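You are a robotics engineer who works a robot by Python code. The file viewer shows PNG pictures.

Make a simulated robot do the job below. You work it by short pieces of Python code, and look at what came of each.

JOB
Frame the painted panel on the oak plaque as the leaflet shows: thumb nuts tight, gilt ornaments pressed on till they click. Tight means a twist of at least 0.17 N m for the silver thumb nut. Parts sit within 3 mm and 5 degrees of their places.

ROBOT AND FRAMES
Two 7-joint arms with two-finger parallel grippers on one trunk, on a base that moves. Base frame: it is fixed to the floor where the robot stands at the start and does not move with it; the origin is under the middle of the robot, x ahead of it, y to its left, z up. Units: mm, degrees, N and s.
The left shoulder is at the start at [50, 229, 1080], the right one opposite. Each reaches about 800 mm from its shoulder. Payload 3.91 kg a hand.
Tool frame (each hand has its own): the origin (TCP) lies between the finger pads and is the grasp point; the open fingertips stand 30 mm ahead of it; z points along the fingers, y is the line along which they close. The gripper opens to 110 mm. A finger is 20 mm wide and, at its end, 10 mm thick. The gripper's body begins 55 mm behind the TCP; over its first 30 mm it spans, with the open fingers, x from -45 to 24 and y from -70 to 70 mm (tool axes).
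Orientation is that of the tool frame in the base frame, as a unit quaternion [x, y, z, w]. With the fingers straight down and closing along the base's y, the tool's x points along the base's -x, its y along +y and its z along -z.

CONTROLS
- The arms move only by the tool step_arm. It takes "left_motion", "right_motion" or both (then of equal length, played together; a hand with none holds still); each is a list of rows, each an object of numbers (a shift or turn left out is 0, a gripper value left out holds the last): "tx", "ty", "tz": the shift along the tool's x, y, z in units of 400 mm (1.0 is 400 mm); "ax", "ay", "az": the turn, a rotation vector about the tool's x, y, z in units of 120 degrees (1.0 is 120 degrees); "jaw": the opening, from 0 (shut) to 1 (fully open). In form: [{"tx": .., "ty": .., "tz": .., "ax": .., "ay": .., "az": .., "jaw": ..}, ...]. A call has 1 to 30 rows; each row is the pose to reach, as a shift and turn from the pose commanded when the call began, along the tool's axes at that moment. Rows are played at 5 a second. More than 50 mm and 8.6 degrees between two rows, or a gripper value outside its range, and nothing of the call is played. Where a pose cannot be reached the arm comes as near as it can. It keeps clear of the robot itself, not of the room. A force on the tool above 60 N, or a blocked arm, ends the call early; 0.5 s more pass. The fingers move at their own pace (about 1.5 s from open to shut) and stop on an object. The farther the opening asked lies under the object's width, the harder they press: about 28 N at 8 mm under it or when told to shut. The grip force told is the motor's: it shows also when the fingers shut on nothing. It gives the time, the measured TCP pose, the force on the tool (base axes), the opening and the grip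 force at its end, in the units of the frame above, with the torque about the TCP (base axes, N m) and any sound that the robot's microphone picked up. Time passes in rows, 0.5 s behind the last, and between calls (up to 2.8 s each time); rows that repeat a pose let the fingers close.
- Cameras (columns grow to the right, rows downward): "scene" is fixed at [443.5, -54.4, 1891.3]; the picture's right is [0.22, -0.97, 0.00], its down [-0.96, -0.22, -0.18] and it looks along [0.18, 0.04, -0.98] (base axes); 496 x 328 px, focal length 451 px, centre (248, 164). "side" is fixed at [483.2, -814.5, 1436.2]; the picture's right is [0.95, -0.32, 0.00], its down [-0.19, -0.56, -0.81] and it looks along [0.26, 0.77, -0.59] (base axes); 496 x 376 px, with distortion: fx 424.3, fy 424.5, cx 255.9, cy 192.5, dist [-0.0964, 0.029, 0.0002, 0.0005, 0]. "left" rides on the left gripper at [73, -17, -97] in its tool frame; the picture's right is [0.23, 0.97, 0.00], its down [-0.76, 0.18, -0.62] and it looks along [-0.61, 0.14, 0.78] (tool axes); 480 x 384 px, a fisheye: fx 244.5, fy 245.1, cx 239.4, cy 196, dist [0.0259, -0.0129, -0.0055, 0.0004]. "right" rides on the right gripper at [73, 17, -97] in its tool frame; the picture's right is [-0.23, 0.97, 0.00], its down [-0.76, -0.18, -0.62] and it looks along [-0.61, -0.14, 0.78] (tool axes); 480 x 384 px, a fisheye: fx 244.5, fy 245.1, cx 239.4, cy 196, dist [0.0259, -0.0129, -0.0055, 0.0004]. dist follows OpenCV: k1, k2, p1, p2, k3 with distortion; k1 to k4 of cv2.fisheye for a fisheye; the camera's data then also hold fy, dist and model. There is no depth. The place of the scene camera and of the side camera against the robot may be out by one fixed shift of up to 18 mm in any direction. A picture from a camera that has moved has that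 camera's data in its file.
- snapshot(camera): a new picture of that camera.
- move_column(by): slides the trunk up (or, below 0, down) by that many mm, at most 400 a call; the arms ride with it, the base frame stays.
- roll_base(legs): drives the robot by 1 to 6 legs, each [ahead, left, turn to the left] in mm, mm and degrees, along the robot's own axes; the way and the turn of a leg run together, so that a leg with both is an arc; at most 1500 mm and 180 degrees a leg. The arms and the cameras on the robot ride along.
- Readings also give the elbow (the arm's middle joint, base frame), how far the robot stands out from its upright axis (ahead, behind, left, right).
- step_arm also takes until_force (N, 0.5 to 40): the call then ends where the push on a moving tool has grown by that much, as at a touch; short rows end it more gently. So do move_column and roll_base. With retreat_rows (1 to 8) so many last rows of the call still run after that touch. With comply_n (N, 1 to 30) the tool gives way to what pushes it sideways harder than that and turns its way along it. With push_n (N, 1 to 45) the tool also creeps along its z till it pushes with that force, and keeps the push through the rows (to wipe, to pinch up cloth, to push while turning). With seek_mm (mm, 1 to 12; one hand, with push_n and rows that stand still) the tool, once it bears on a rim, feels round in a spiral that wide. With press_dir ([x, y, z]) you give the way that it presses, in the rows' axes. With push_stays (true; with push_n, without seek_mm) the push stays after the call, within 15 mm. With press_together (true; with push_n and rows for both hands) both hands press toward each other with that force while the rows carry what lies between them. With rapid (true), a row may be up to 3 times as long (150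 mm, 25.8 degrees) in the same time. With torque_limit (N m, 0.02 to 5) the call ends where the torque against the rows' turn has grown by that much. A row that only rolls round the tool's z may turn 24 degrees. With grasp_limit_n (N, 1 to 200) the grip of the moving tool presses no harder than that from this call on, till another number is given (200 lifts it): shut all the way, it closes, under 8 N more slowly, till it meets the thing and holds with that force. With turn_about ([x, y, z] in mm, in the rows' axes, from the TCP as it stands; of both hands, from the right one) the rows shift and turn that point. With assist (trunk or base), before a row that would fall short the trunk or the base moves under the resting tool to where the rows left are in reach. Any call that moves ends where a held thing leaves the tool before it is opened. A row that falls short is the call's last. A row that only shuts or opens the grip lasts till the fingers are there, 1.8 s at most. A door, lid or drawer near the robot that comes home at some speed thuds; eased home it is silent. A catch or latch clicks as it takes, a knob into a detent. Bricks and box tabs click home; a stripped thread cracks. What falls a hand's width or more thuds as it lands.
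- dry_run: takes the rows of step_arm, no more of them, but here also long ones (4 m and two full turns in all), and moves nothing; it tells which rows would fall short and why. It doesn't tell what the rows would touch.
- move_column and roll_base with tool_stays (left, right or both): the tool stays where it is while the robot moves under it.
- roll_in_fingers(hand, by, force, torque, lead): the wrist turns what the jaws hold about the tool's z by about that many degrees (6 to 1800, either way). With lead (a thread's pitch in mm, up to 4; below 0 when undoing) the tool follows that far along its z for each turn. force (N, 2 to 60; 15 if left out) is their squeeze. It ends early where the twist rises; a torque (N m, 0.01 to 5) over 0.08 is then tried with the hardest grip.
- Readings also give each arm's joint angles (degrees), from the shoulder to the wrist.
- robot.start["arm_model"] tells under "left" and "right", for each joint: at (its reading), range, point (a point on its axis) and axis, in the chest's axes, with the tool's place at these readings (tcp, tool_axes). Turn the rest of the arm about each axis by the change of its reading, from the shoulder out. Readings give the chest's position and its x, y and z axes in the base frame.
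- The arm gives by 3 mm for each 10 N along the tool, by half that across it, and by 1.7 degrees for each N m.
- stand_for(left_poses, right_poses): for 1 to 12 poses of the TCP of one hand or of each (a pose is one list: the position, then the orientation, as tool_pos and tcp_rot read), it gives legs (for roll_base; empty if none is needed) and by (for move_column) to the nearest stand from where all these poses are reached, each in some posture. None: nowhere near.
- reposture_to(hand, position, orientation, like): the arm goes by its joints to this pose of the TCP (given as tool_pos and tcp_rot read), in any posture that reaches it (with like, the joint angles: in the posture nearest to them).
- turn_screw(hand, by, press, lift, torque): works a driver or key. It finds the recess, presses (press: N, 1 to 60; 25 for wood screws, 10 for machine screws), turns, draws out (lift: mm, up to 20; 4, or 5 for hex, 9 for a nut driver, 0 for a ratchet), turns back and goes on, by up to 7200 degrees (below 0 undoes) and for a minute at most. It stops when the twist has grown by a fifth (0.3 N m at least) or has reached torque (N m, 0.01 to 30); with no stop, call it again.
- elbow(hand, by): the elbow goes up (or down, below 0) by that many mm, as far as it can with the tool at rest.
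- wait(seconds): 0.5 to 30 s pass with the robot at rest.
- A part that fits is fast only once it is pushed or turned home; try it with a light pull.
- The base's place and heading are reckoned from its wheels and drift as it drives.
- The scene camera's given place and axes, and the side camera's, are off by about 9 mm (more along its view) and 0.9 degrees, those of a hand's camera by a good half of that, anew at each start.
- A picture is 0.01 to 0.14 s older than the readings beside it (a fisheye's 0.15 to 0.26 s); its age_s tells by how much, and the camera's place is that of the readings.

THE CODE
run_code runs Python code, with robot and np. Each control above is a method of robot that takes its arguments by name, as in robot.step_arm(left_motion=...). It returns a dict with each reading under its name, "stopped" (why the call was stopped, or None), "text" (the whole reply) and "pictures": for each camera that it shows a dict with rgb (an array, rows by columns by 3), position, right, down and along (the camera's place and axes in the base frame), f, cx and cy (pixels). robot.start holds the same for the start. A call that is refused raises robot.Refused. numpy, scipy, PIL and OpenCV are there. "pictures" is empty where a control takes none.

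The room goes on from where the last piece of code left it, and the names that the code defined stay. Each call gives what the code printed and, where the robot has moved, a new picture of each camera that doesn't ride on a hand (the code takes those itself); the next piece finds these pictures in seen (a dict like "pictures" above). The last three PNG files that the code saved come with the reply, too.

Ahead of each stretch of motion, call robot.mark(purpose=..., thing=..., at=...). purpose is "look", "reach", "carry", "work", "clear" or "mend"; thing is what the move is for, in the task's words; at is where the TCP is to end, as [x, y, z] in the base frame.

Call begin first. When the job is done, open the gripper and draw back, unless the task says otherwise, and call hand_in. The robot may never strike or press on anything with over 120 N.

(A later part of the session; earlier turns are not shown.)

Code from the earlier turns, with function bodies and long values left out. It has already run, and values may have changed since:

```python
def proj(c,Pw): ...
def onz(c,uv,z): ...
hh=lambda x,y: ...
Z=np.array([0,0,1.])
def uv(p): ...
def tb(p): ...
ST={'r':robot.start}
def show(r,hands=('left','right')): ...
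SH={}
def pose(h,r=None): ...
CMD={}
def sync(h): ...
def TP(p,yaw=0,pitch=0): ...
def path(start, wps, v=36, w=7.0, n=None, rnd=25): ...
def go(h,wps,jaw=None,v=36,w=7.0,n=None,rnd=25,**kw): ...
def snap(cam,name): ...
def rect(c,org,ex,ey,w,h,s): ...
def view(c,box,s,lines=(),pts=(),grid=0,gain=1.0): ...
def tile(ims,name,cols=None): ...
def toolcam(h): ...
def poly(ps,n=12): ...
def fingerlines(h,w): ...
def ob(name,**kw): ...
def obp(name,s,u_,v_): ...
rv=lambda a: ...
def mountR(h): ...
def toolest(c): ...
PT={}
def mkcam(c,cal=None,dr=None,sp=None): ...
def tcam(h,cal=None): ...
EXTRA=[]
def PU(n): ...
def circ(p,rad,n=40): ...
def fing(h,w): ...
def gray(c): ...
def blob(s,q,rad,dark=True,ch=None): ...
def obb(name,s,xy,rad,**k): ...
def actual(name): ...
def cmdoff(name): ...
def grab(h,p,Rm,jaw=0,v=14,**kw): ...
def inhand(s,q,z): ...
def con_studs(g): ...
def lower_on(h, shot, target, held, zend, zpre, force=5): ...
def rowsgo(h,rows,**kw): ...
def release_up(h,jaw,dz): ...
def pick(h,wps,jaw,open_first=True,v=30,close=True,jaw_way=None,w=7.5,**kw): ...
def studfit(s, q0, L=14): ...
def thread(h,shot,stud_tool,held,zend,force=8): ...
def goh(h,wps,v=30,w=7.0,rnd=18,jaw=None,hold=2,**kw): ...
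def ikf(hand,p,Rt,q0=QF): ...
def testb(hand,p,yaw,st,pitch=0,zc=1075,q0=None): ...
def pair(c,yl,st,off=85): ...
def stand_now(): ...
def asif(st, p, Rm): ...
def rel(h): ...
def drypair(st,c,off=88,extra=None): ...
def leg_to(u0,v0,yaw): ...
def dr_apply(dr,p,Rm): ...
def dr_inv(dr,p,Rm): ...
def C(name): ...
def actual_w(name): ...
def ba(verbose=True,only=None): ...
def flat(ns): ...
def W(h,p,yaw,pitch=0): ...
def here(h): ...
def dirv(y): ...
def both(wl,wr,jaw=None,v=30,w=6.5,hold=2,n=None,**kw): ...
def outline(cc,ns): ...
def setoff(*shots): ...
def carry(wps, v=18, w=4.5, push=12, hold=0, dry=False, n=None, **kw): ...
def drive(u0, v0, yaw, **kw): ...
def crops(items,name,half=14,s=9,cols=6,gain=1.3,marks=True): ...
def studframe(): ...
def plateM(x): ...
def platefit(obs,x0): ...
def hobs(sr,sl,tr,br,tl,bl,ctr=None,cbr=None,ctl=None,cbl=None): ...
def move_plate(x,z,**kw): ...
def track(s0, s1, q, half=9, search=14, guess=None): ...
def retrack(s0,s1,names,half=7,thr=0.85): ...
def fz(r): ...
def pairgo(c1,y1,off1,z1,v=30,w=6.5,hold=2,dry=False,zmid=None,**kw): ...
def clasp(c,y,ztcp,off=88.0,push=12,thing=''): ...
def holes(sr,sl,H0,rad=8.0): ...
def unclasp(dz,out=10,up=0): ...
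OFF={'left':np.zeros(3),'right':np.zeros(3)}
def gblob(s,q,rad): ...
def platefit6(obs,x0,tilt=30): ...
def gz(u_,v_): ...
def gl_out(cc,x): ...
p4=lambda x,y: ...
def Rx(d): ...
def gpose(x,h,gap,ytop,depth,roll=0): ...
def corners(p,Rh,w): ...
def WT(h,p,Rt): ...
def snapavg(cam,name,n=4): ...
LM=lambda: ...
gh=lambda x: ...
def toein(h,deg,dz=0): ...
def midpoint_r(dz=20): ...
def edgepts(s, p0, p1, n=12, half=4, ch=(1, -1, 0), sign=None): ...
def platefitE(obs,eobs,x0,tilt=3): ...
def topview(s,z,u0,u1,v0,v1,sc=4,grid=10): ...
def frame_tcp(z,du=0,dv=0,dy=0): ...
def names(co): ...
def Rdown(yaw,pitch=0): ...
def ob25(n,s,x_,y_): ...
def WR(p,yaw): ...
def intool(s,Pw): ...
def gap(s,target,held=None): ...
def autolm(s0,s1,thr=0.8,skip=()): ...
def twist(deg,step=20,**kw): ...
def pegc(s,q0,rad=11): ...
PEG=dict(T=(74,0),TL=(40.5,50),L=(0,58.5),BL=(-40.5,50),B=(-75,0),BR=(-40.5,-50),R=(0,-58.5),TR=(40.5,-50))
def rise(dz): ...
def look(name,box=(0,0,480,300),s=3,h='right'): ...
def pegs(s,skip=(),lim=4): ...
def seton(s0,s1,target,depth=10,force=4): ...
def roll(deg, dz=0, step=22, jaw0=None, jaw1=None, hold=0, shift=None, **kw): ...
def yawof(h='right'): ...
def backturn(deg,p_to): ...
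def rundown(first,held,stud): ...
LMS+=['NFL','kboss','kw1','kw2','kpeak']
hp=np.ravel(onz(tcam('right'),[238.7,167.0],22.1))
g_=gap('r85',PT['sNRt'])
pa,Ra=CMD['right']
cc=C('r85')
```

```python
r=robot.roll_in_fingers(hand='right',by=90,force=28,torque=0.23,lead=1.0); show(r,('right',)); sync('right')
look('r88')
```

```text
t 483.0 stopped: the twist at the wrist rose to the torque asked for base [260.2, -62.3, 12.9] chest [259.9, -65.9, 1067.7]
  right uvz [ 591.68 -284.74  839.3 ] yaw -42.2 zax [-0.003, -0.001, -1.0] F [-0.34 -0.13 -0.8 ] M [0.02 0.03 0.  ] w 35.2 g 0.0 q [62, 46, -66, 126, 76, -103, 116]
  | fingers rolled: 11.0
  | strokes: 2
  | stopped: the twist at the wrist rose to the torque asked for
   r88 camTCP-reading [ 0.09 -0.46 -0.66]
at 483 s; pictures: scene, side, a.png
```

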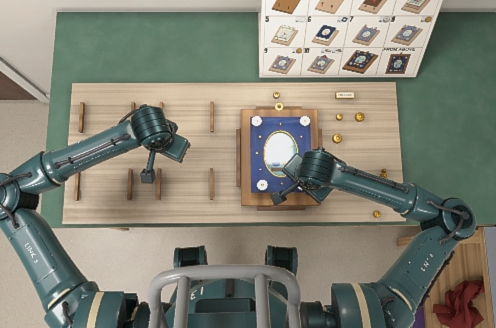

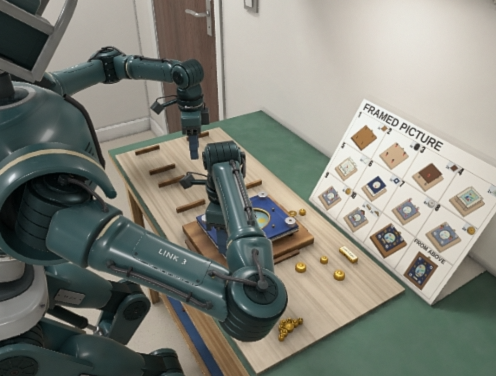

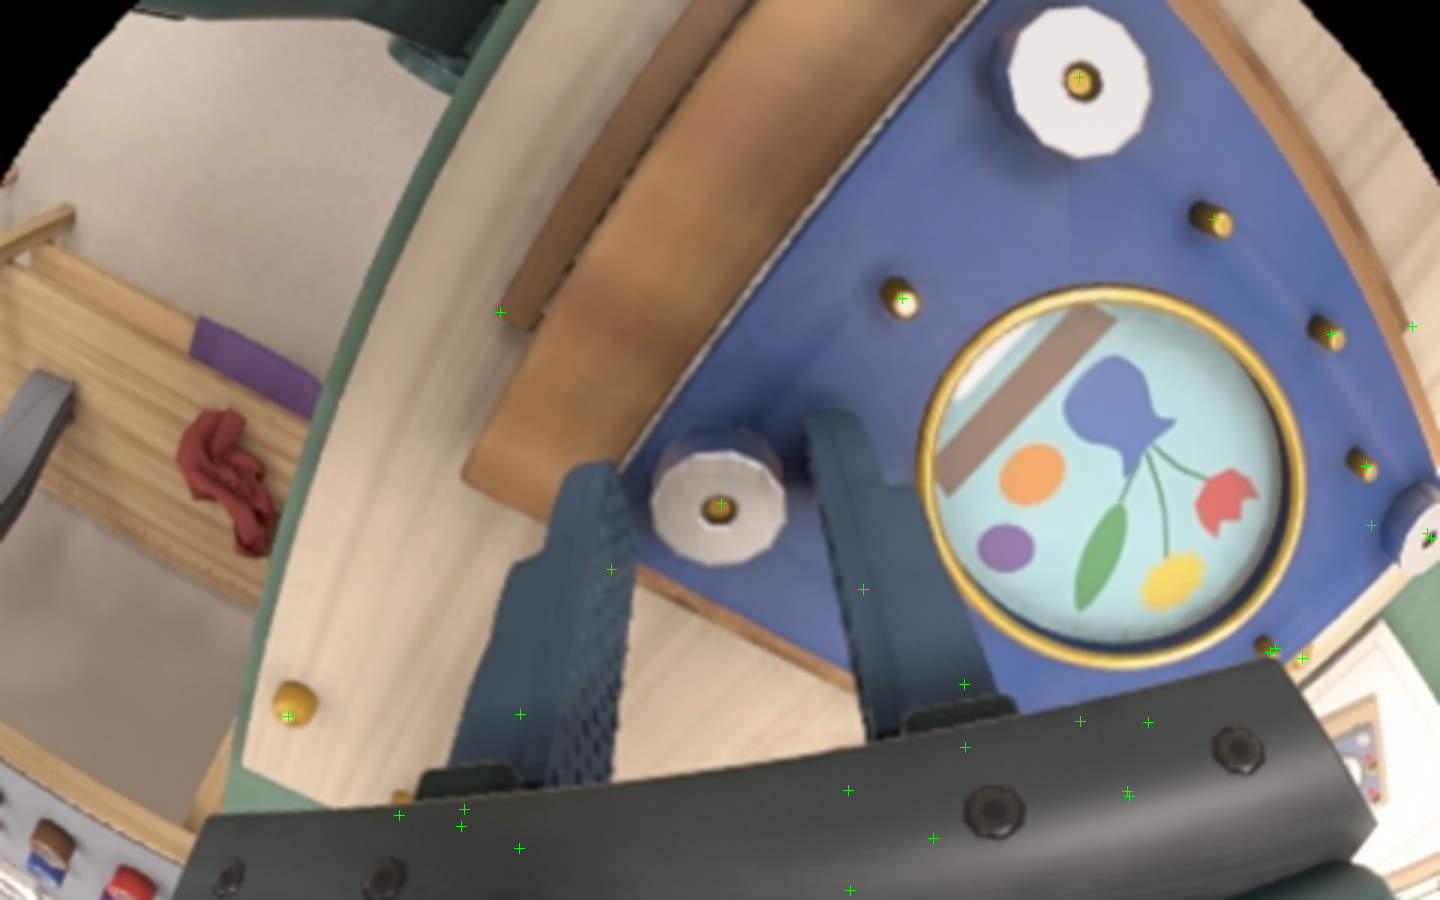

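```python
print(pegs('r88',skip=('T','BR','R','TR')))
for n,xy in dict(sNLt=(1080,81),cNr=(501,313),NFL=(1429,539)).items(): ob(n,r88=xy)
obp('NNR','r88',*blob('r88',hh(718,510),9)); PT['NNR']=PT['sNRt']+2*Z
EXTRA.append(lambda P:np.r_[(P('NNR')-P('sNRt'))[:2]/0.3,(P('NNR')-P('NFR'))[2]/0.5])
sg=ba(only=['r88']); setoff('r88'); print(PU('NNR'),PU('NFR'),PU('NFL'))
def rosview(s,n,prof,half=24,sc=9):
    cc=C(s); b=PT[n].copy(); b[2]=757.6; q=proj(cc,b+Z*5)[0]; x_,y_=int(q[0]),int(q[1])
    return view(SH[s],(x_-half,y_-half,x_+half,y_+half),sc,[proj(cc,circ(b+Z*z_,r_)) for z_,r_ in prof],gain=1.3)
pl_=[(0,11),(5,11),(9.5,9)]; ps_=[(0,8.5),(5,8.5),(9.5,7)]
tile([rosview('r61','L1',pl_),rosview('r83','L2',pl_),rosview('r69','L2',pl_),rosview('r61','S1',ps_),rosview('r83','S2',ps_),rosview('r83','S3',ps_)],'a.png',3)
```

```text
['TL', 'L', 'BL', 'B']
left [ 1.78 -2.13  2.12  0.19  0.11  0.38] +- [0.26 0.24 0.3  0.08 0.06 0.05]
right [-2.73 -1.57  6.31  0.52 -0.44 -0.16] +- [0.18 0.16 0.26 0.05 0.04 0.04]
drift {0: array([-2.39,  2.49,  0.23]), 2: array([-2.25, -5.08, -0.5 ]), 3: array([-1.59, -0.97,  0.19]), 4: array([-2.67, -4.18, -0.29]), 5: array([-1.64, -0.68,  0.39])}
l26 rms 0.47 [ 0.36  0.02  0.39 -0.02  0.06 -0.05] [('cLn', [-1.3, -0.2])]
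le0 rms 0.42 [ 0.04  0.18  0.24 -0.   -0.03 -0.04] [('bcNR', [0.6, -1.3])]
r52 rms 0.6 [ 0.39  0.4  -0.48 -0.03  0.02 -0.05] [('cFl', [-1.3, 1.2]), ('nC', [0.1, 1.3])]
r88 rms 0.18 [-0.21  0.22  0.37  0.03 -0.05  0.07] []
right OFF [-0.03 -0.15 -0.03] true [ 590.33 -284.71  839.33] yaw -41.69 zax [-0.001, -0.0, -1.0]
[ 590.84 -285.07  818.11] [ 750.61 -294.82  817.95] [ 748.91 -175.17  818.05]
at 483 s; pictures: a.png
```

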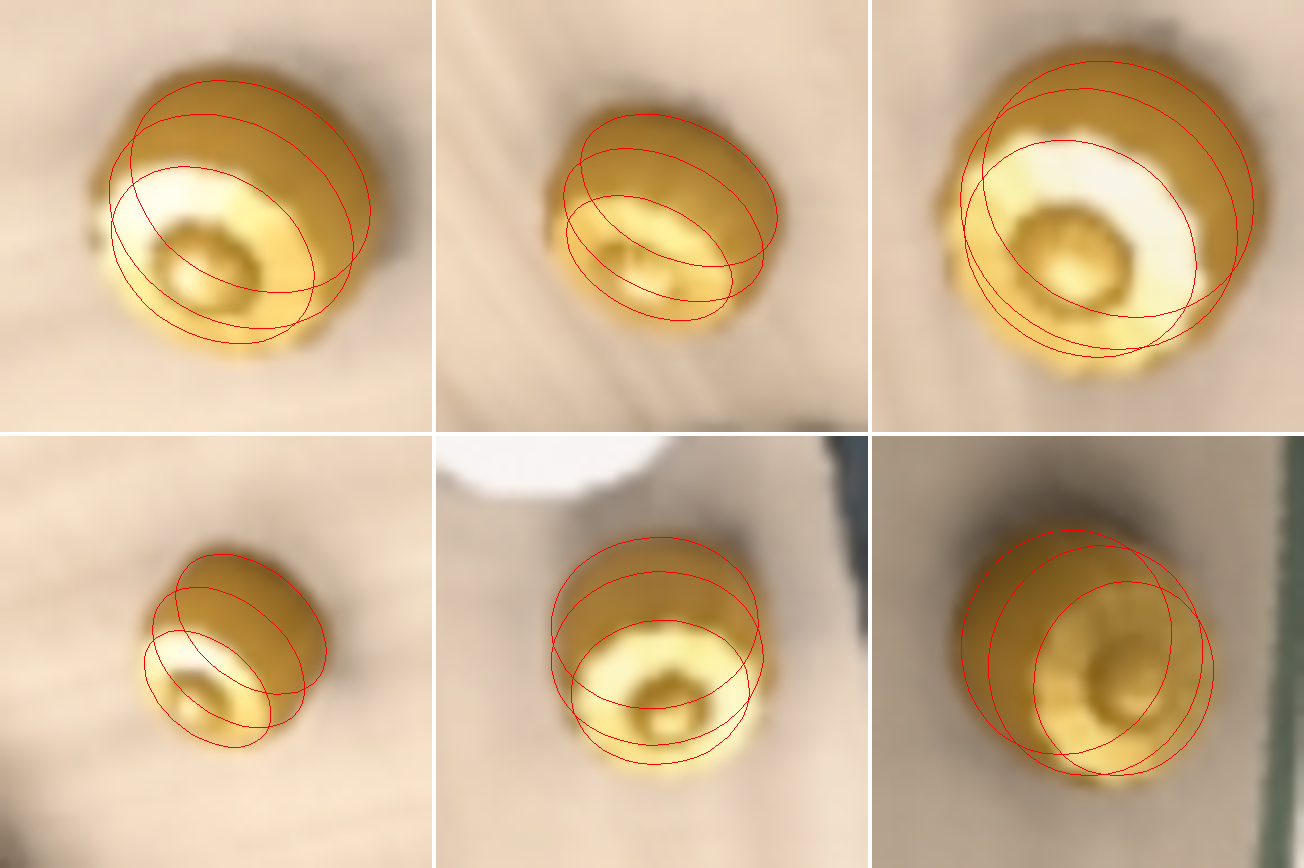

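```python
p_=PU('L2'); OFF['right']=tb([-0.2,-0.6,0.0])
pa,Ra=CMD['right']
robot.mark(purpose='reach',thing='large gilt rosette',at=WR([p_[0],p_[1],790],90)[0].tolist())
r=goh('right',[(pa+Z*28,Ra),WR([695,-372,864],62),WR([p_[0],p_[1],815],90)],v=28,w=8,jaw=36,hold=3)
look('r89')
```

```text
t 488.3 stopped: None base [260.2, -62.3, 12.9] chest [258.9, -65.4, 1070.7]
  right uvz [ 721.05 -385.24  815.3 ] yaw 89.6 zax [0.003, 0.002, -1.0] F [-0.02 -0.1  -0.3 ] M [-0.01  0.01 -0.04] w 35.2 g 0.0 q [69, 51, -73, 96, 77, -92, -47]
  | right joints allow a turn about the tool's z of: [220.0, -120.0]
  meas-cmd [-0.49  0.71  0.3 ]
   r89 camTCP-reading [ 1.61  1.94 -0.16]
at 488 s; pictures: scene, side, a.png
```

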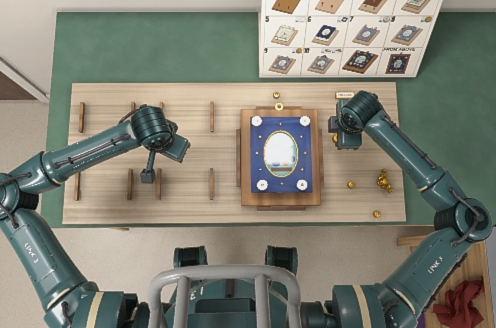

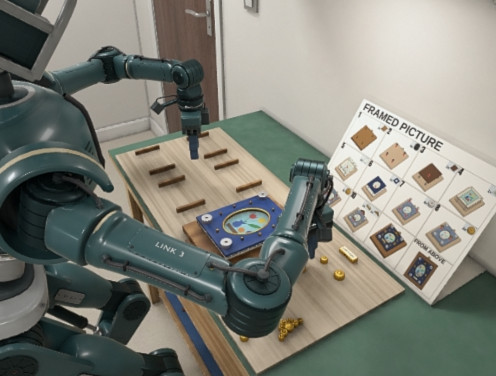

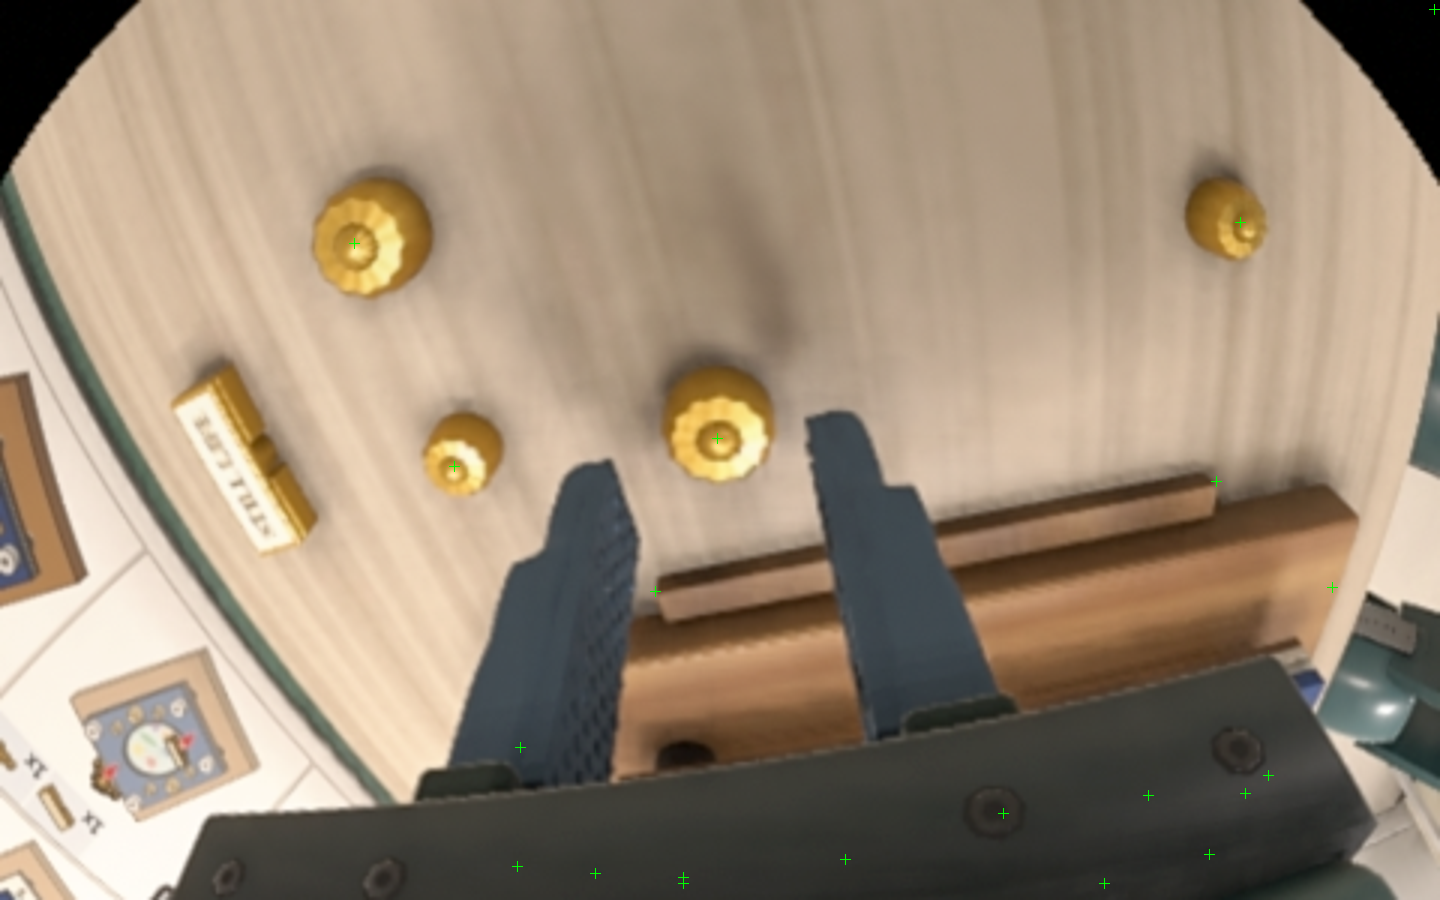

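```python
for n,xy in dict(L2=(718,440),L1=(355,244),S1=(455,468),S2=(1244,225),cRf=(658,592),cRn=(1217,483)).items(): ob(n,r89=xy)
sg=ba(only=['r89']); setoff('r89'); print(intool('r89',PT['L2']))
p_=PU('L2'); r=grab('right',*WR([p_[0],p_[1],790.2],90),jaw=0,v=7,grasp_limit_n=200)
snapavg('right','r90'); autolm('r89','r90',skip=['L2'],thr=0.7); print(intool('r90',PT['L2']))
view(SH['r90'],(205,130,275,200),10,[],[proj(C('r90'),PT['L2'])[0]],grid=5).save('b.png')
```

```text
left [ 1.78 -2.12  2.12  0.19  0.12  0.38] +- [0.26 0.24 0.3  0.08 0.06 0.05]
right [-2.72 -1.58  6.32  0.53 -0.44 -0.16] +- [0.18 0.16 0.26 0.05 0.04 0.04]
drift {0: array([-2.37,  2.49,  0.23]), 2: array([-2.24, -5.09, -0.5 ]), 3: array([-1.59, -0.97,  0.19]), 4: array([-2.66, -4.19, -0.29]), 5: array([-1.62, -0.69,  0.39])}
l26 rms 0.47 [ 0.36  0.02  0.39 -0.02  0.06 -0.05] [('cLn', [-1.3, -0.2])]
le0 rms 0.42 [ 0.04  0.18  0.23 -0.   -0.03 -0.04] [('bcNR', [0.6, -1.3])]
r52 rms 0.6 [ 0.39  0.4  -0.47 -0.03  0.02 -0.05] [('cFl', [-1.3, 1.2]), ('nC', [0.1, 1.3])]
r89 rms 0.21 [ 0.24 -0.2  -0.31  0.02 -0.01  0.02] []
right OFF [-0.38 -1.37  0.17] true [ 721.23 -383.82  814.83] yaw 90.08 zax [0.002, 0.002, -1.0]
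[ 0.85  0.28 46.2 ]
t 490.3 stopped: None base [260.2, -62.3, 12.9] chest [258.9, -65.4, 1070.7]
  right uvz [ 722.85 -386.78  791.9 ] yaw 89.6 zax [0.003, 0.002, -1.0] F [ 0.24 -0.77  1.1 ] M [-0.01  0.   -0.02] w 23.2 g 28.4 q [67, 50, -74, 95, 75, -89, -47]
  | right joints allow a turn about the tool's z of: [220.0, -120.0]
  meas-cmd [ 1.49 -0.07  1.53]
   r90 camTCP-reading [-0.64  1.01 -1.46]
lost cRf r90 0.23
r90 4 pts, max res 0.3
right OFF [-0.84 -1.53 -1.17] true [ 721.51 -384.35  791.53] yaw 90.13 zax [0.002, 0.003, -1.0]
[ 0.3   0.49 22.93]
at 490 s; pictures: scene, side, b.png
```

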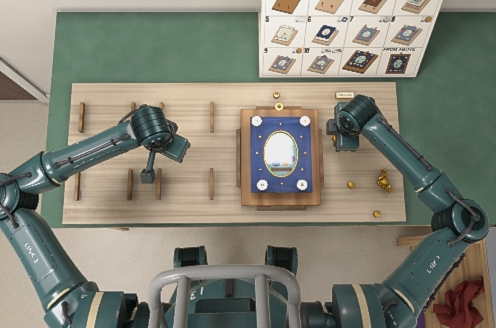

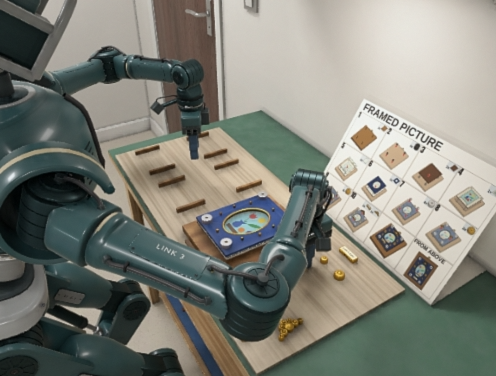

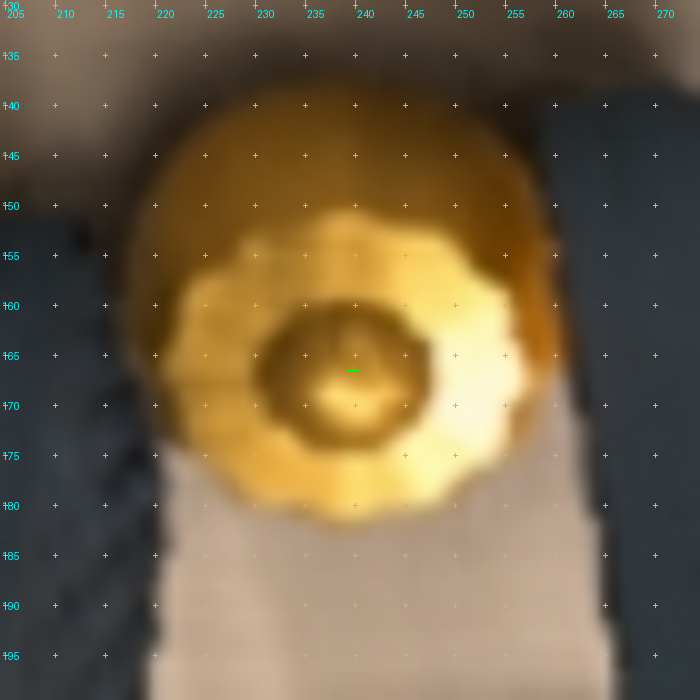

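```python
hp=np.ravel(onz(tcam('right'),[238.8,167.0],22.9)); HELD=np.array([hp[0],hp[1],33.9]); print(HELD)
LMS.remove('L2'); LMS+=['NNR']
def pegtip(k): return PT['g'+k]+Z*4.8
for k in PEG: print(k,PU('g'+k))
sp=uv(pegtip('R')); OFF['right']=tb([-0.5,-1.2,-0.6])
robot.mark(purpose='carry',thing='large gilt rosette',at=WR([sp[0],sp[1],841],90)[0].tolist())
wps=[WR([p_[0],p_[1],850],90),WR([680,-310,870],90),WR([sp[0],sp[1],sp[2]+HELD[2]+4.5],90)]
r=goh('right',wps,v=18,hold=3); look('r91')
```

```text
[ 0.16 -0.15 33.9 ]
T [ 743.17 -234.12  812.16]
TL [ 709.44 -183.74  812.09]
L [ 668.41 -176.47  812.04]
BL [ 627.43 -185.2   811.99]
B [ 593.24 -236.43  812.06]
BR [ 628.83 -286.86  812.08]
R [ 669.92 -294.31  811.98]
TR [ 710.72 -285.8   811.87]
t 493.6 stopped: None base [260.2, -62.3, 12.9] chest [258.4, -65.4, 1067.3]
  right uvz [ 671.68 -294.06  854.2 ] yaw 89.8 zax [0.003, 0.002, -1.0] F [ 0.62  0.48 -1.1 ] M [ 0.   -0.03 -0.02] w 23.2 g 28.3 q [73, 44, -73, 109, 80, -98, -27]
  | right joints allow a turn about the tool's z of: [200.0, -140.0]
  meas-cmd [ 0.96  1.92 -0.38]
   r91 camTCP-reading [ 0.24 -0.    0.24]
at 494 s; pictures: scene, side, a.png
```

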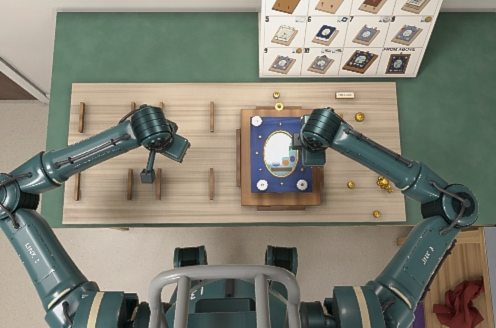

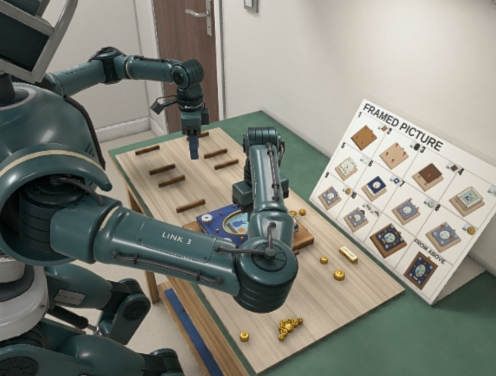

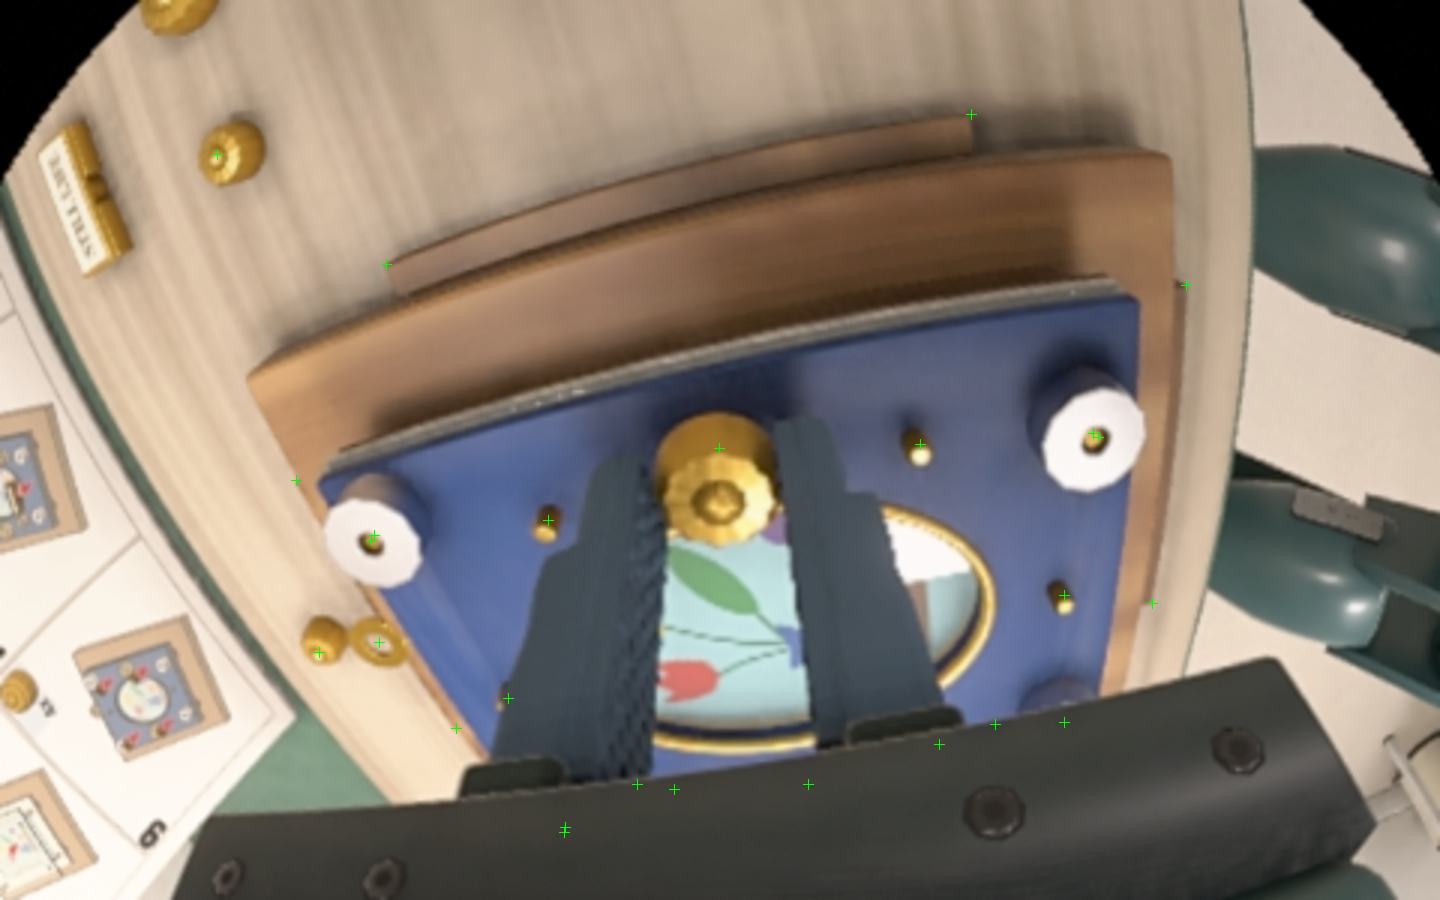

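```python
DONE={'R'}
print(pegs('r91',skip=('T','TL','L','BL')))
for n,xy in dict(NFR=(372,542),NNR=(1095,440),cRf=(388,265),cRn=(971,116),S1=(217,157)).items(): ob(n,r91=xy)
sg=ba(only=['r91']); setoff('r91'); print(uv(gap('r91',pegtip('R'))))
r=seton('r91','r92',pegtip('R'),depth=15)
```

```text
['B', 'BR', 'TR']
left [ 1.78 -2.12  2.11  0.19  0.12  0.38] +- [0.26 0.24 0.3  0.08 0.06 0.05]
right [-2.69 -1.57  6.29  0.53 -0.44 -0.16] +- [0.17 0.16 0.26 0.05 0.04 0.04]
drift {0: array([-2.45,  2.47,  0.23]), 2: array([-2.27, -5.04, -0.5 ]), 3: array([-1.62, -0.98,  0.2 ]), 4: array([-2.71, -4.14, -0.29]), 5: array([-1.66, -0.67,  0.39])}
l26 rms 0.47 [ 0.37  0.04  0.38 -0.02  0.06 -0.05] [('cLn', [-1.3, -0.2])]
le0 rms 0.42 [ 0.04  0.21  0.26 -0.   -0.03 -0.03] [('bcNR', [0.6, -1.3])]
r52 rms 0.6 [ 0.41  0.41 -0.46 -0.04  0.02 -0.05] [('cFl', [-1.3, 1.2]), ('nC', [0.1, 1.3])]
r91 rms 0.29 [-0.28 -0.68  0.07  0.02 -0.02  0.04] []
right OFF [-0.52 -1.27  0.26] true [ 669.91 -294.26  854.32] yaw 90.24 zax [0.002, 0.002, -1.0]
[-0.2   0.05 -3.58]
t 496.2 stopped: stopped in row 10 (right hand): the force on the tool changed by as much as was asked; the commanded pose now lies on the row's line, as far along as the tool got base [260.2, -62.2, 12.9] chest [258.4, -65.3, 1067.3]
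  right uvz [ 670.27 -296.71  848.6 ] yaw 89.8 zax [0.009, 0.005, -1.0] F [1.37 1.54 0.9 ] M [ 0.07 -0.06 -0.03] w 23.2 g 27.7 q [72, 44, -73, 110, 79, -97, -27]
  | right joints allow a turn about the tool's z of: [200.0, -140.0]
  | stopped in row 10 (right hand): the force on the tool changed by as much as was asked; the commanded pose now lies on the row's line, as far along as the tool got
  resync [-0.26 -0.78  8.42]
   r92 camTCP-reading [0.37 1.85 0.8 ]
r92 9 pts, max res 1.15
right OFF [-0.29 -1.71  0.02] true [ 669.25 -294.52  848.58] yaw 90.22 zax [0.009, 0.006, -1.0]
gap [0.23 0.19 2.17]
at 496 s; pictures: scene, side, a.png
```

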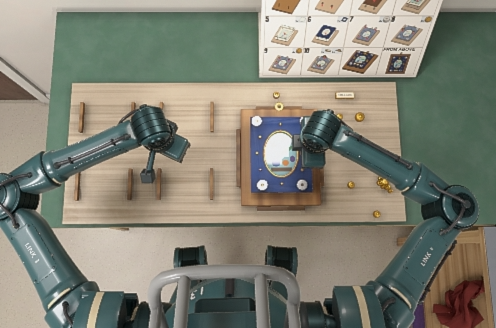

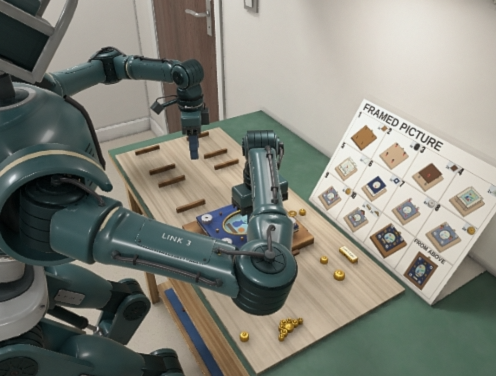

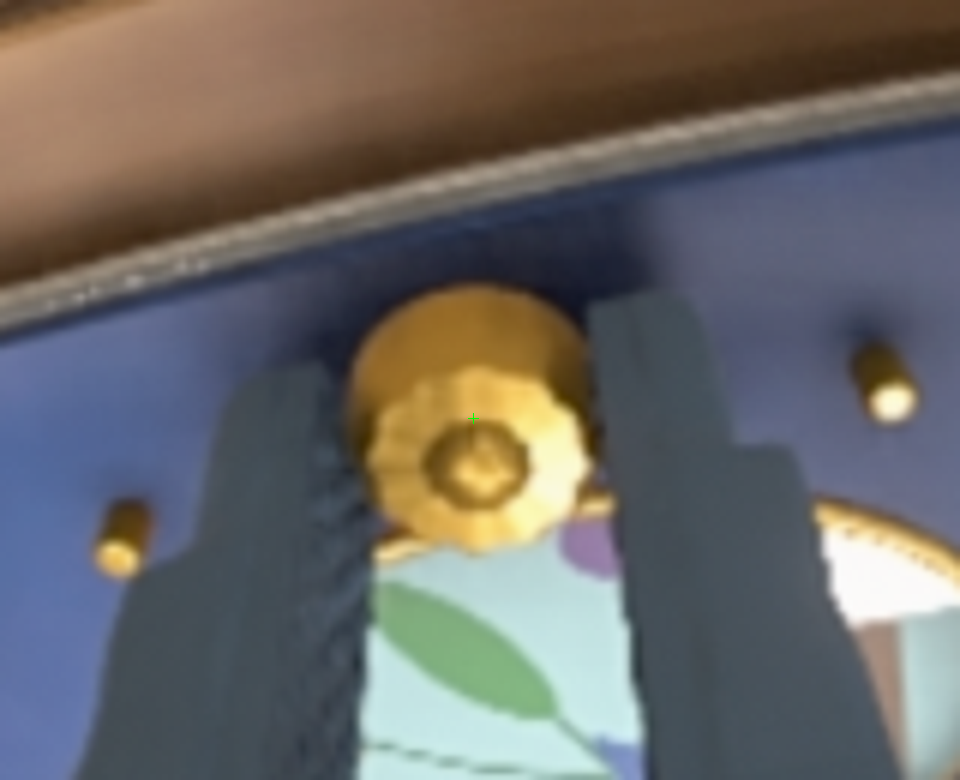

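```python
robot.mark(purpose='work',thing='large gilt rosette',at=(pose('right')[0]-7*Z).tolist())
r=robot.step_arm(right_motion=[dict(tz=0)]*3,push_n=20,seek_mm=2); show(r,('right',)); sync('right')
snapavg('right','r93'); pegs('r93',skip=('T','TL','L','BL')); autolm('r92','r93',skip=['g'+k for k in PEG]); print('gap',uv(gap('r93',pegtip('R'))))
view(SH['r93'],(160,90,320,220),6,[],[proj(C('r93'),pegtip('R'))[0]],grid=10,gain=1.2).save('a.png')
```

```text
t 499.0 stopped: stopped in row 3 (right hand): it sank and bears again, or is held from two sides; the commanded pose is now the measured one base [260.2, -62.3, 12.9] chest [257.9, -65.5, 1066.9]
  right uvz [ 671.12 -293.83  841.8 ] yaw 89.8 zax [-0.007, -0.001, -1.0] F [-2.04  0.97  2.6 ] M [ 0.04  0.   -0.01] w 23.2 g 28.2 q [72, 44, -74, 109, 79, -97, -27]
  | right joints allow a turn about the tool's z of: [200.0, -140.0]
  | the right tool went since the first touch: [0.9, 1.4, -7.3]
  | heard: snap
  | stopped in row 3 (right hand): it sank and bears again, or is held from two sides; the commanded pose is now the measured one
   r93 camTCP-reading [-0.46 -0.37  0.43]
r93 8 pts, max res 0.41
right OFF [-0.23  0.53  0.1 ] true [ 670.06 -293.89  841.7 ] yaw 90.3 zax [-0.005, 0.0, -1.0]
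gap [-0.07 -0.22  9.12]
at 499 s; pictures: scene, side, a.png
```

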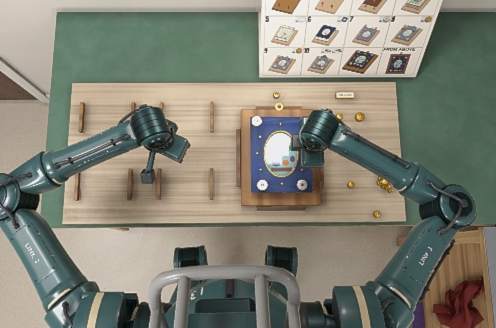

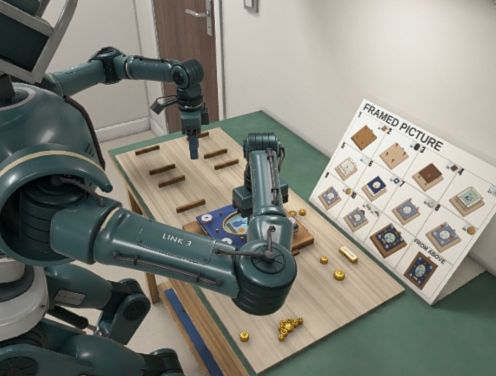

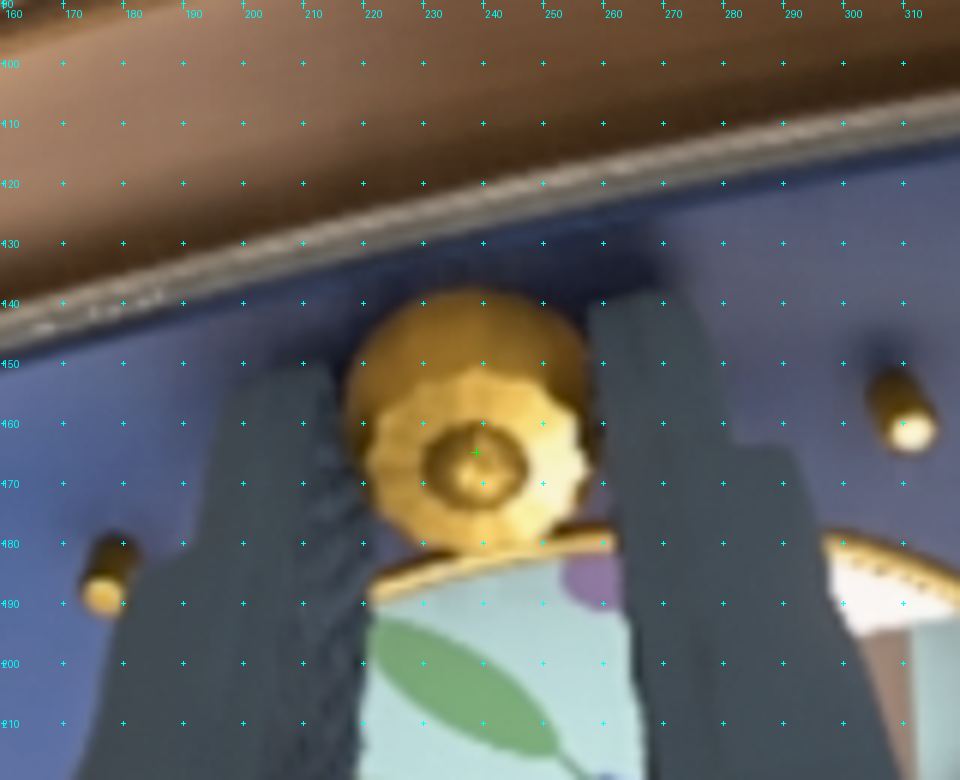

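```python
def tug(extra=3.0):
    f0=max(ST['r']['right_force'][2],0); pa,Ra=CMD['right']; z0=pose('right')[0][2]
    r=rowsgo('right',[(pa+Z*k,Ra,None) for k in np.arange(0.6,5.5,0.6)],until_force=f0+extra)
    print('rose',pose('right')[0][2]-z0); return r
r=tug()
```

```text
t 500.9 stopped: stopped in row 7 (right hand): the force on the tool changed by as much as was asked; the commanded pose now lies on the row's line, as far along as the tool got base [260.2, -62.3, 12.9] chest [258.3, -65.5, 1067.4]
  right uvz [ 670.76 -294.98  843.1 ] yaw 89.8 zax [-0.006, -0.002, -1.0] F [0.73 0.04 2.  ] M [-0.03  0.01 -0.01] w 23.2 g 27.7 q [72, 44, -74, 109, 79, -98, -27]
  | right joints allow a turn about the tool's z of: [200.0, -140.0]
  | heard: pop
  | stopped in row 7 (right hand): the force on the tool changed by as much as was asked; the commanded pose now lies on the row's line, as far along as the tool got
  resync [-0.36 -1.15 -4.1 ]
rose 1.3000000000000682
at 501 s; pictures: scene, side
```

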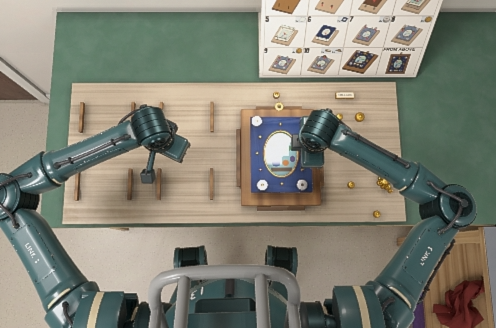

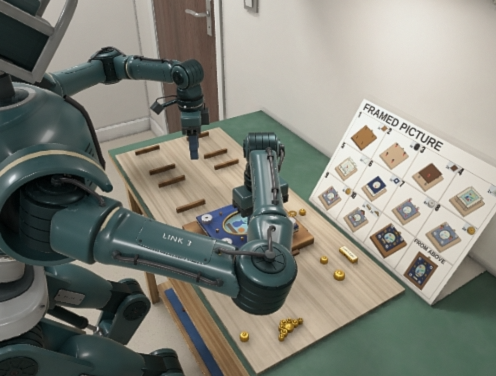

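```python
pa,Ra=CMD['right']
robot.mark(purpose='work',thing='large gilt rosette',at=(pa-1.3*Z).tolist())
r=goh('right',[(pa+Z*11,Ra)],v=4,hold=3)
snapavg('right','r94'); pegs('r94',skip=('T','TL','L','BL')); autolm('r93','r94',skip=['g'+k for k in PEG]); print('gap',uv(gap('r94',pegtip('R'))))
view(SH['r94'],(205,130,275,200),10,grid=5).save('b.png')
```

```text
t 502.6 stopped: None base [260.2, -62.3, 12.9] chest [258.4, -65.5, 1067.3]
  right uvz [ 671.88 -294.11  853.7 ] yaw 90.0 zax [-0.007, -0.001, -1.0] F [-0.07  1.04 -0.7 ] M [ 0.01 -0.02  0.02] w 23.2 g 28.3 q [73, 44, -73, 109, 80, -99, -27]
  | right joints allow a turn about the tool's z of: [200.0, -140.0]
  meas-cmd [ 1.12  0.88 -0.4 ]
   r94 camTCP-reading [-0.21 -0.12 -2.37]
r94 8 pts, max res 0.39
right OFF [-1.36 -0.6   1.76] true [ 670.83 -293.91  852.34] yaw 90.34 zax [-0.005, -0.0, -1.0]
gap [-0.82 -0.17 -1.51]
at 503 s; pictures: scene, side, b.png
```

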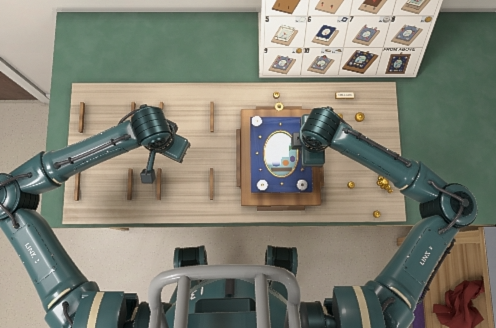

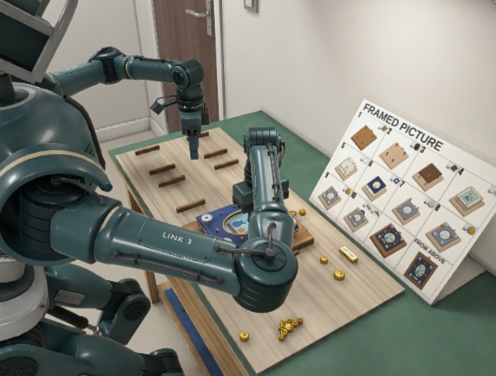

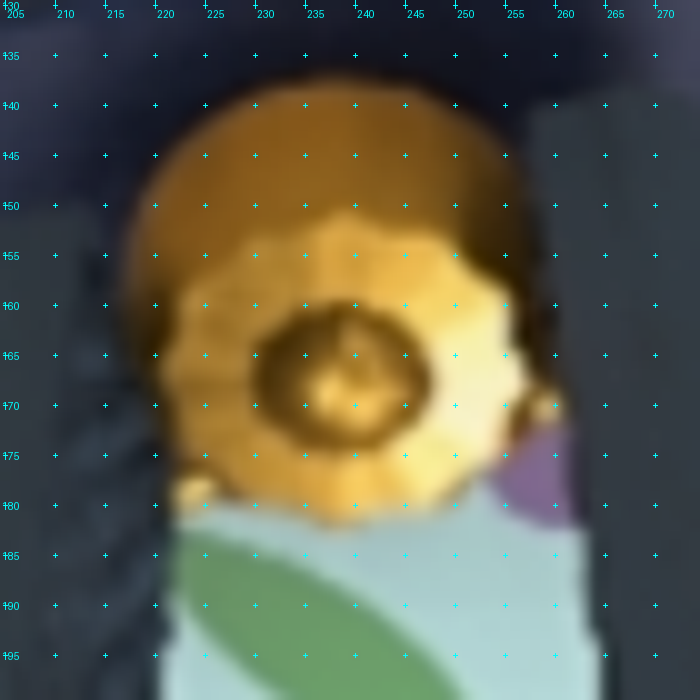

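```python
def presson(s0,s1,k,push=20,skip=()):
    g_=gap(s0,pegtip(k)); dz=min(g_[2]-0.3,0); g_[2]=0; pa,Ra=CMD['right']
    r=rowsgo('right',[(pa+g_*1.0+Z*dz*f,Ra,None) for f in(0.15,0.45,0.8,1)],until_force=4)
    r=robot.step_arm(right_motion=[dict(tz=0)]*3,push_n=push,seek_mm=2.5); show(r,('right',)); sync('right')
    snapavg('right',s1); pegs(s1,skip=skip); autolm(s0,s1,skip=['g'+k_ for k_ in PEG]); print('gap',uv(gap(s1,pegtip(k))))
    view(SH[s1],(160,90,320,220),6,[],[],grid=10,gain=1.2).save('a.png'); return r
r=presson('r94','r95','R',skip=('T','TL','L','BL'))
```

```text
t 503.6 stopped: None base [260.2, -62.3, 12.9] chest [258.4, -65.5, 1067.3]
  right uvz [ 671.85 -293.79  851.4 ] yaw 89.8 zax [-0.007, -0.001, -1.0] F [-0.34 -1.05  0.9 ] M [-0.   -0.01  0.04] w 23.2 g 28.3 q [73, 44, -73, 109, 80, -99, -27]
  | right joints allow a turn about the tool's z of: [200.0, -140.0]
  meas-cmd [ 1.91  1.36 -0.89]
t 505.8 stopped: stopped in row 3 (right hand): it sank and bears again, or is held from two sides; the commanded pose is now the measured one base [260.1, -62.3, 12.9] chest [257.9, -65.5, 1067.1]
  right uvz [ 670.7  -294.35  841.6 ] yaw 90.0 zax [-0.004, -0.001, -1.0] F [-2.31  0.21  3.4 ] M [-0.02 -0.02  0.  ] w 23.2 g 27.8 q [72, 44, -74, 109, 79, -98, -28]
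  | right joints allow a turn about the tool's z of: [200.0, -140.0]
  | the right tool went since the first touch: [0.1, 0.0, -0.8]
  | heard: snap
  | stopped in row 3 (right hand): it sank and bears again, or is held from two sides; the commanded pose is now the measured one
   r95 camTCP-reading [ 0.64  1.05 -0.14]
r95 8 pts, max res 0.26
right OFF [-0.7  -0.18  0.04] true [ 670.13 -293.71  841.56] yaw 90.34 zax [-0.005, -0.001, -1.0]
gap [-0.13 -0.34  9.28]
at 506 s; pictures: scene, side, a.png
```

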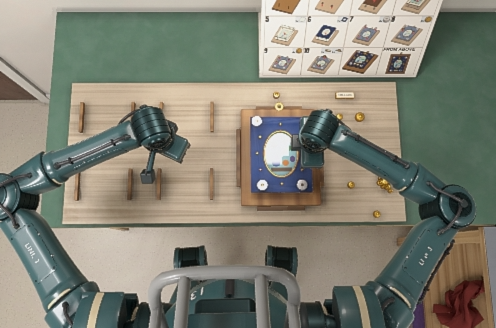

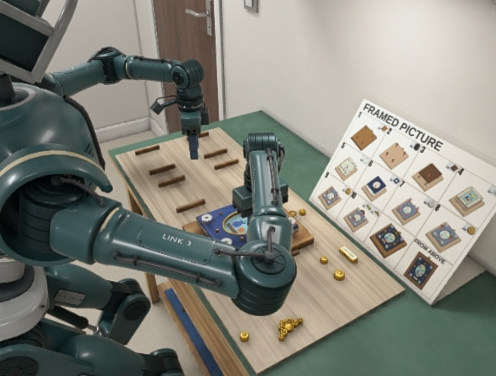

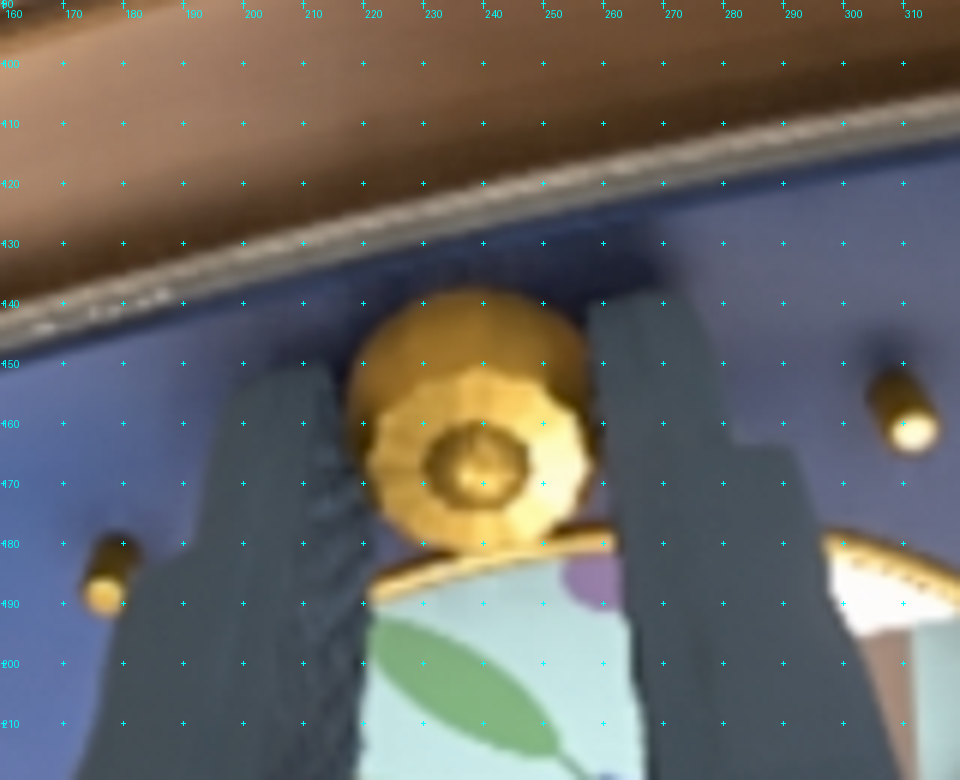

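```python
def tug(extra=1.0):
    f0=max(ST['r']['right_force'][2],0); pa,Ra=CMD['right']; z0=pose('right')[0][2]
    r=rowsgo('right',[(pa+Z*k,Ra,None) for k in np.r_[0.5,1.0,np.arange(1.3,4.5,0.3)]],until_force=f0+extra)
    print('rose',round(pose('right')[0][2]-z0,1)); return r
r=tug()
```

```text
t 507.7 stopped: stopped in row 7 (right hand): the force on the tool changed by as much as was asked; the commanded pose now lies on the row's line, as far along as the tool got base [260.2, -62.3, 12.9] chest [258.4, -65.4, 1067.4]
  right uvz [ 670.6  -294.33  841.6 ] yaw 90.0 zax [-0.004, -0.001, -1.0] F [-0.37  0.19  0.  ] M [ 0.01 -0.03 -0.01] w 23.2 g 27.8 q [72, 44, -74, 109, 79, -98, -27]
  | right joints allow a turn about the tool's z of: [200.0, -140.0]
  | stopped in row 7 (right hand): the force on the tool changed by as much as was asked; the commanded pose now lies on the row's line, as far along as the tool got
  resync [-0.1   0.02 -4.3 ]
rose 0.0
at 508 s; pictures: scene, side
```

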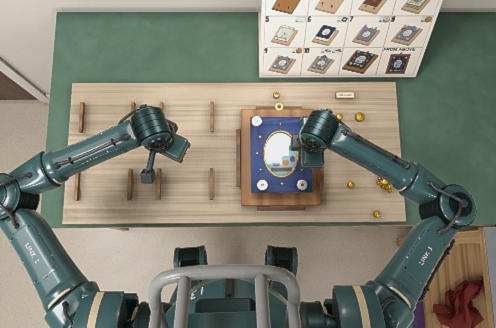

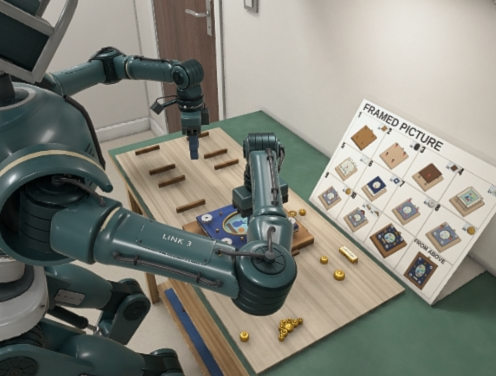

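```python
def leave_to(name,yaw,jaw,thing,via=None,open_=None,zh=815,v=26):
    p_=PU(name) if isinstance(name,str) else np.array(name,float); pa,Ra=CMD['right']
    robot.mark(purpose='clear',thing='the ornament just pressed on',at=(pa+Z*28).tolist())
    r=rowsgo('right',[(pa,Ra,open_ or jaw)])
    h0=here('right'); y0=yawof(); y0+=360*round((yaw-y0)/360)
    if via is None:
        d_=p_[:2]-h0[:2]; f=max(0.55,1-45/np.linalg.norm(d_)); via=np.r_[h0[:2]+d_*f,866]
    else: f=0.7
    robot.mark(purpose='reach',thing=thing,at=WR([p_[0],p_[1],790],yaw)[0].tolist())
    OFF['right']=tb([-0.4,-0.9,-0.2])
    pl=path(CMD['right'],[(pa+Z*28,Ra),WR(via,y0+(yaw-y0)*f),WR([p_[0],p_[1],zh],yaw)],v=v,w=7.8,rnd=16); pl+=[pl[-1]]*3
    return rowsgo('right',[(a_,b_,(open_ or jaw) if i<3 else jaw) for i,(a_,b_) in enumerate(pl)])
r=leave_to('L1',90,36,'large gilt rosette',open_=32); look('r96')
```

```text
t 508.3 stopped: None base [260.2, -62.3, 12.9] chest [258.4, -65.5, 1067.3]
  right uvz [ 670.7  -294.35  841.7 ] yaw 90.0 zax [-0.001, 0.002, -1.0] F [-0.6  -0.38 -0.4 ] M [ 0.02 -0.03  0.  ] w 32.4 g 0.1 q [72, 44, -74, 109, 79, -98, -27]
  | right joints allow a turn about the tool's z of: [200.0, -140.0]
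  meas-cmd [ 0.1  -0.02  0.1 ]
t 511.6 stopped: None base [260.2, -62.3, 12.9] chest [258.4, -65.5, 1067.3]
  right uvz [ 779.81 -448.82  813.6 ] yaw 90.0 zax [0.003, 0.002, -1.0] F [0.58 0.28 0.9 ] M [-0.03 -0.    0.  ] w 36.6 g 0.0 q [71, 48, -71, 76, 77, -91, -63]
  | right joints allow a turn about the tool's z of: [240.0, -110.0]
  meas-cmd [ 0.24 -0.79 -1.2 ]
   r96 camTCP-reading [1.74 2.12 0.14]
at 512 s; pictures: scene, side, a.png
```

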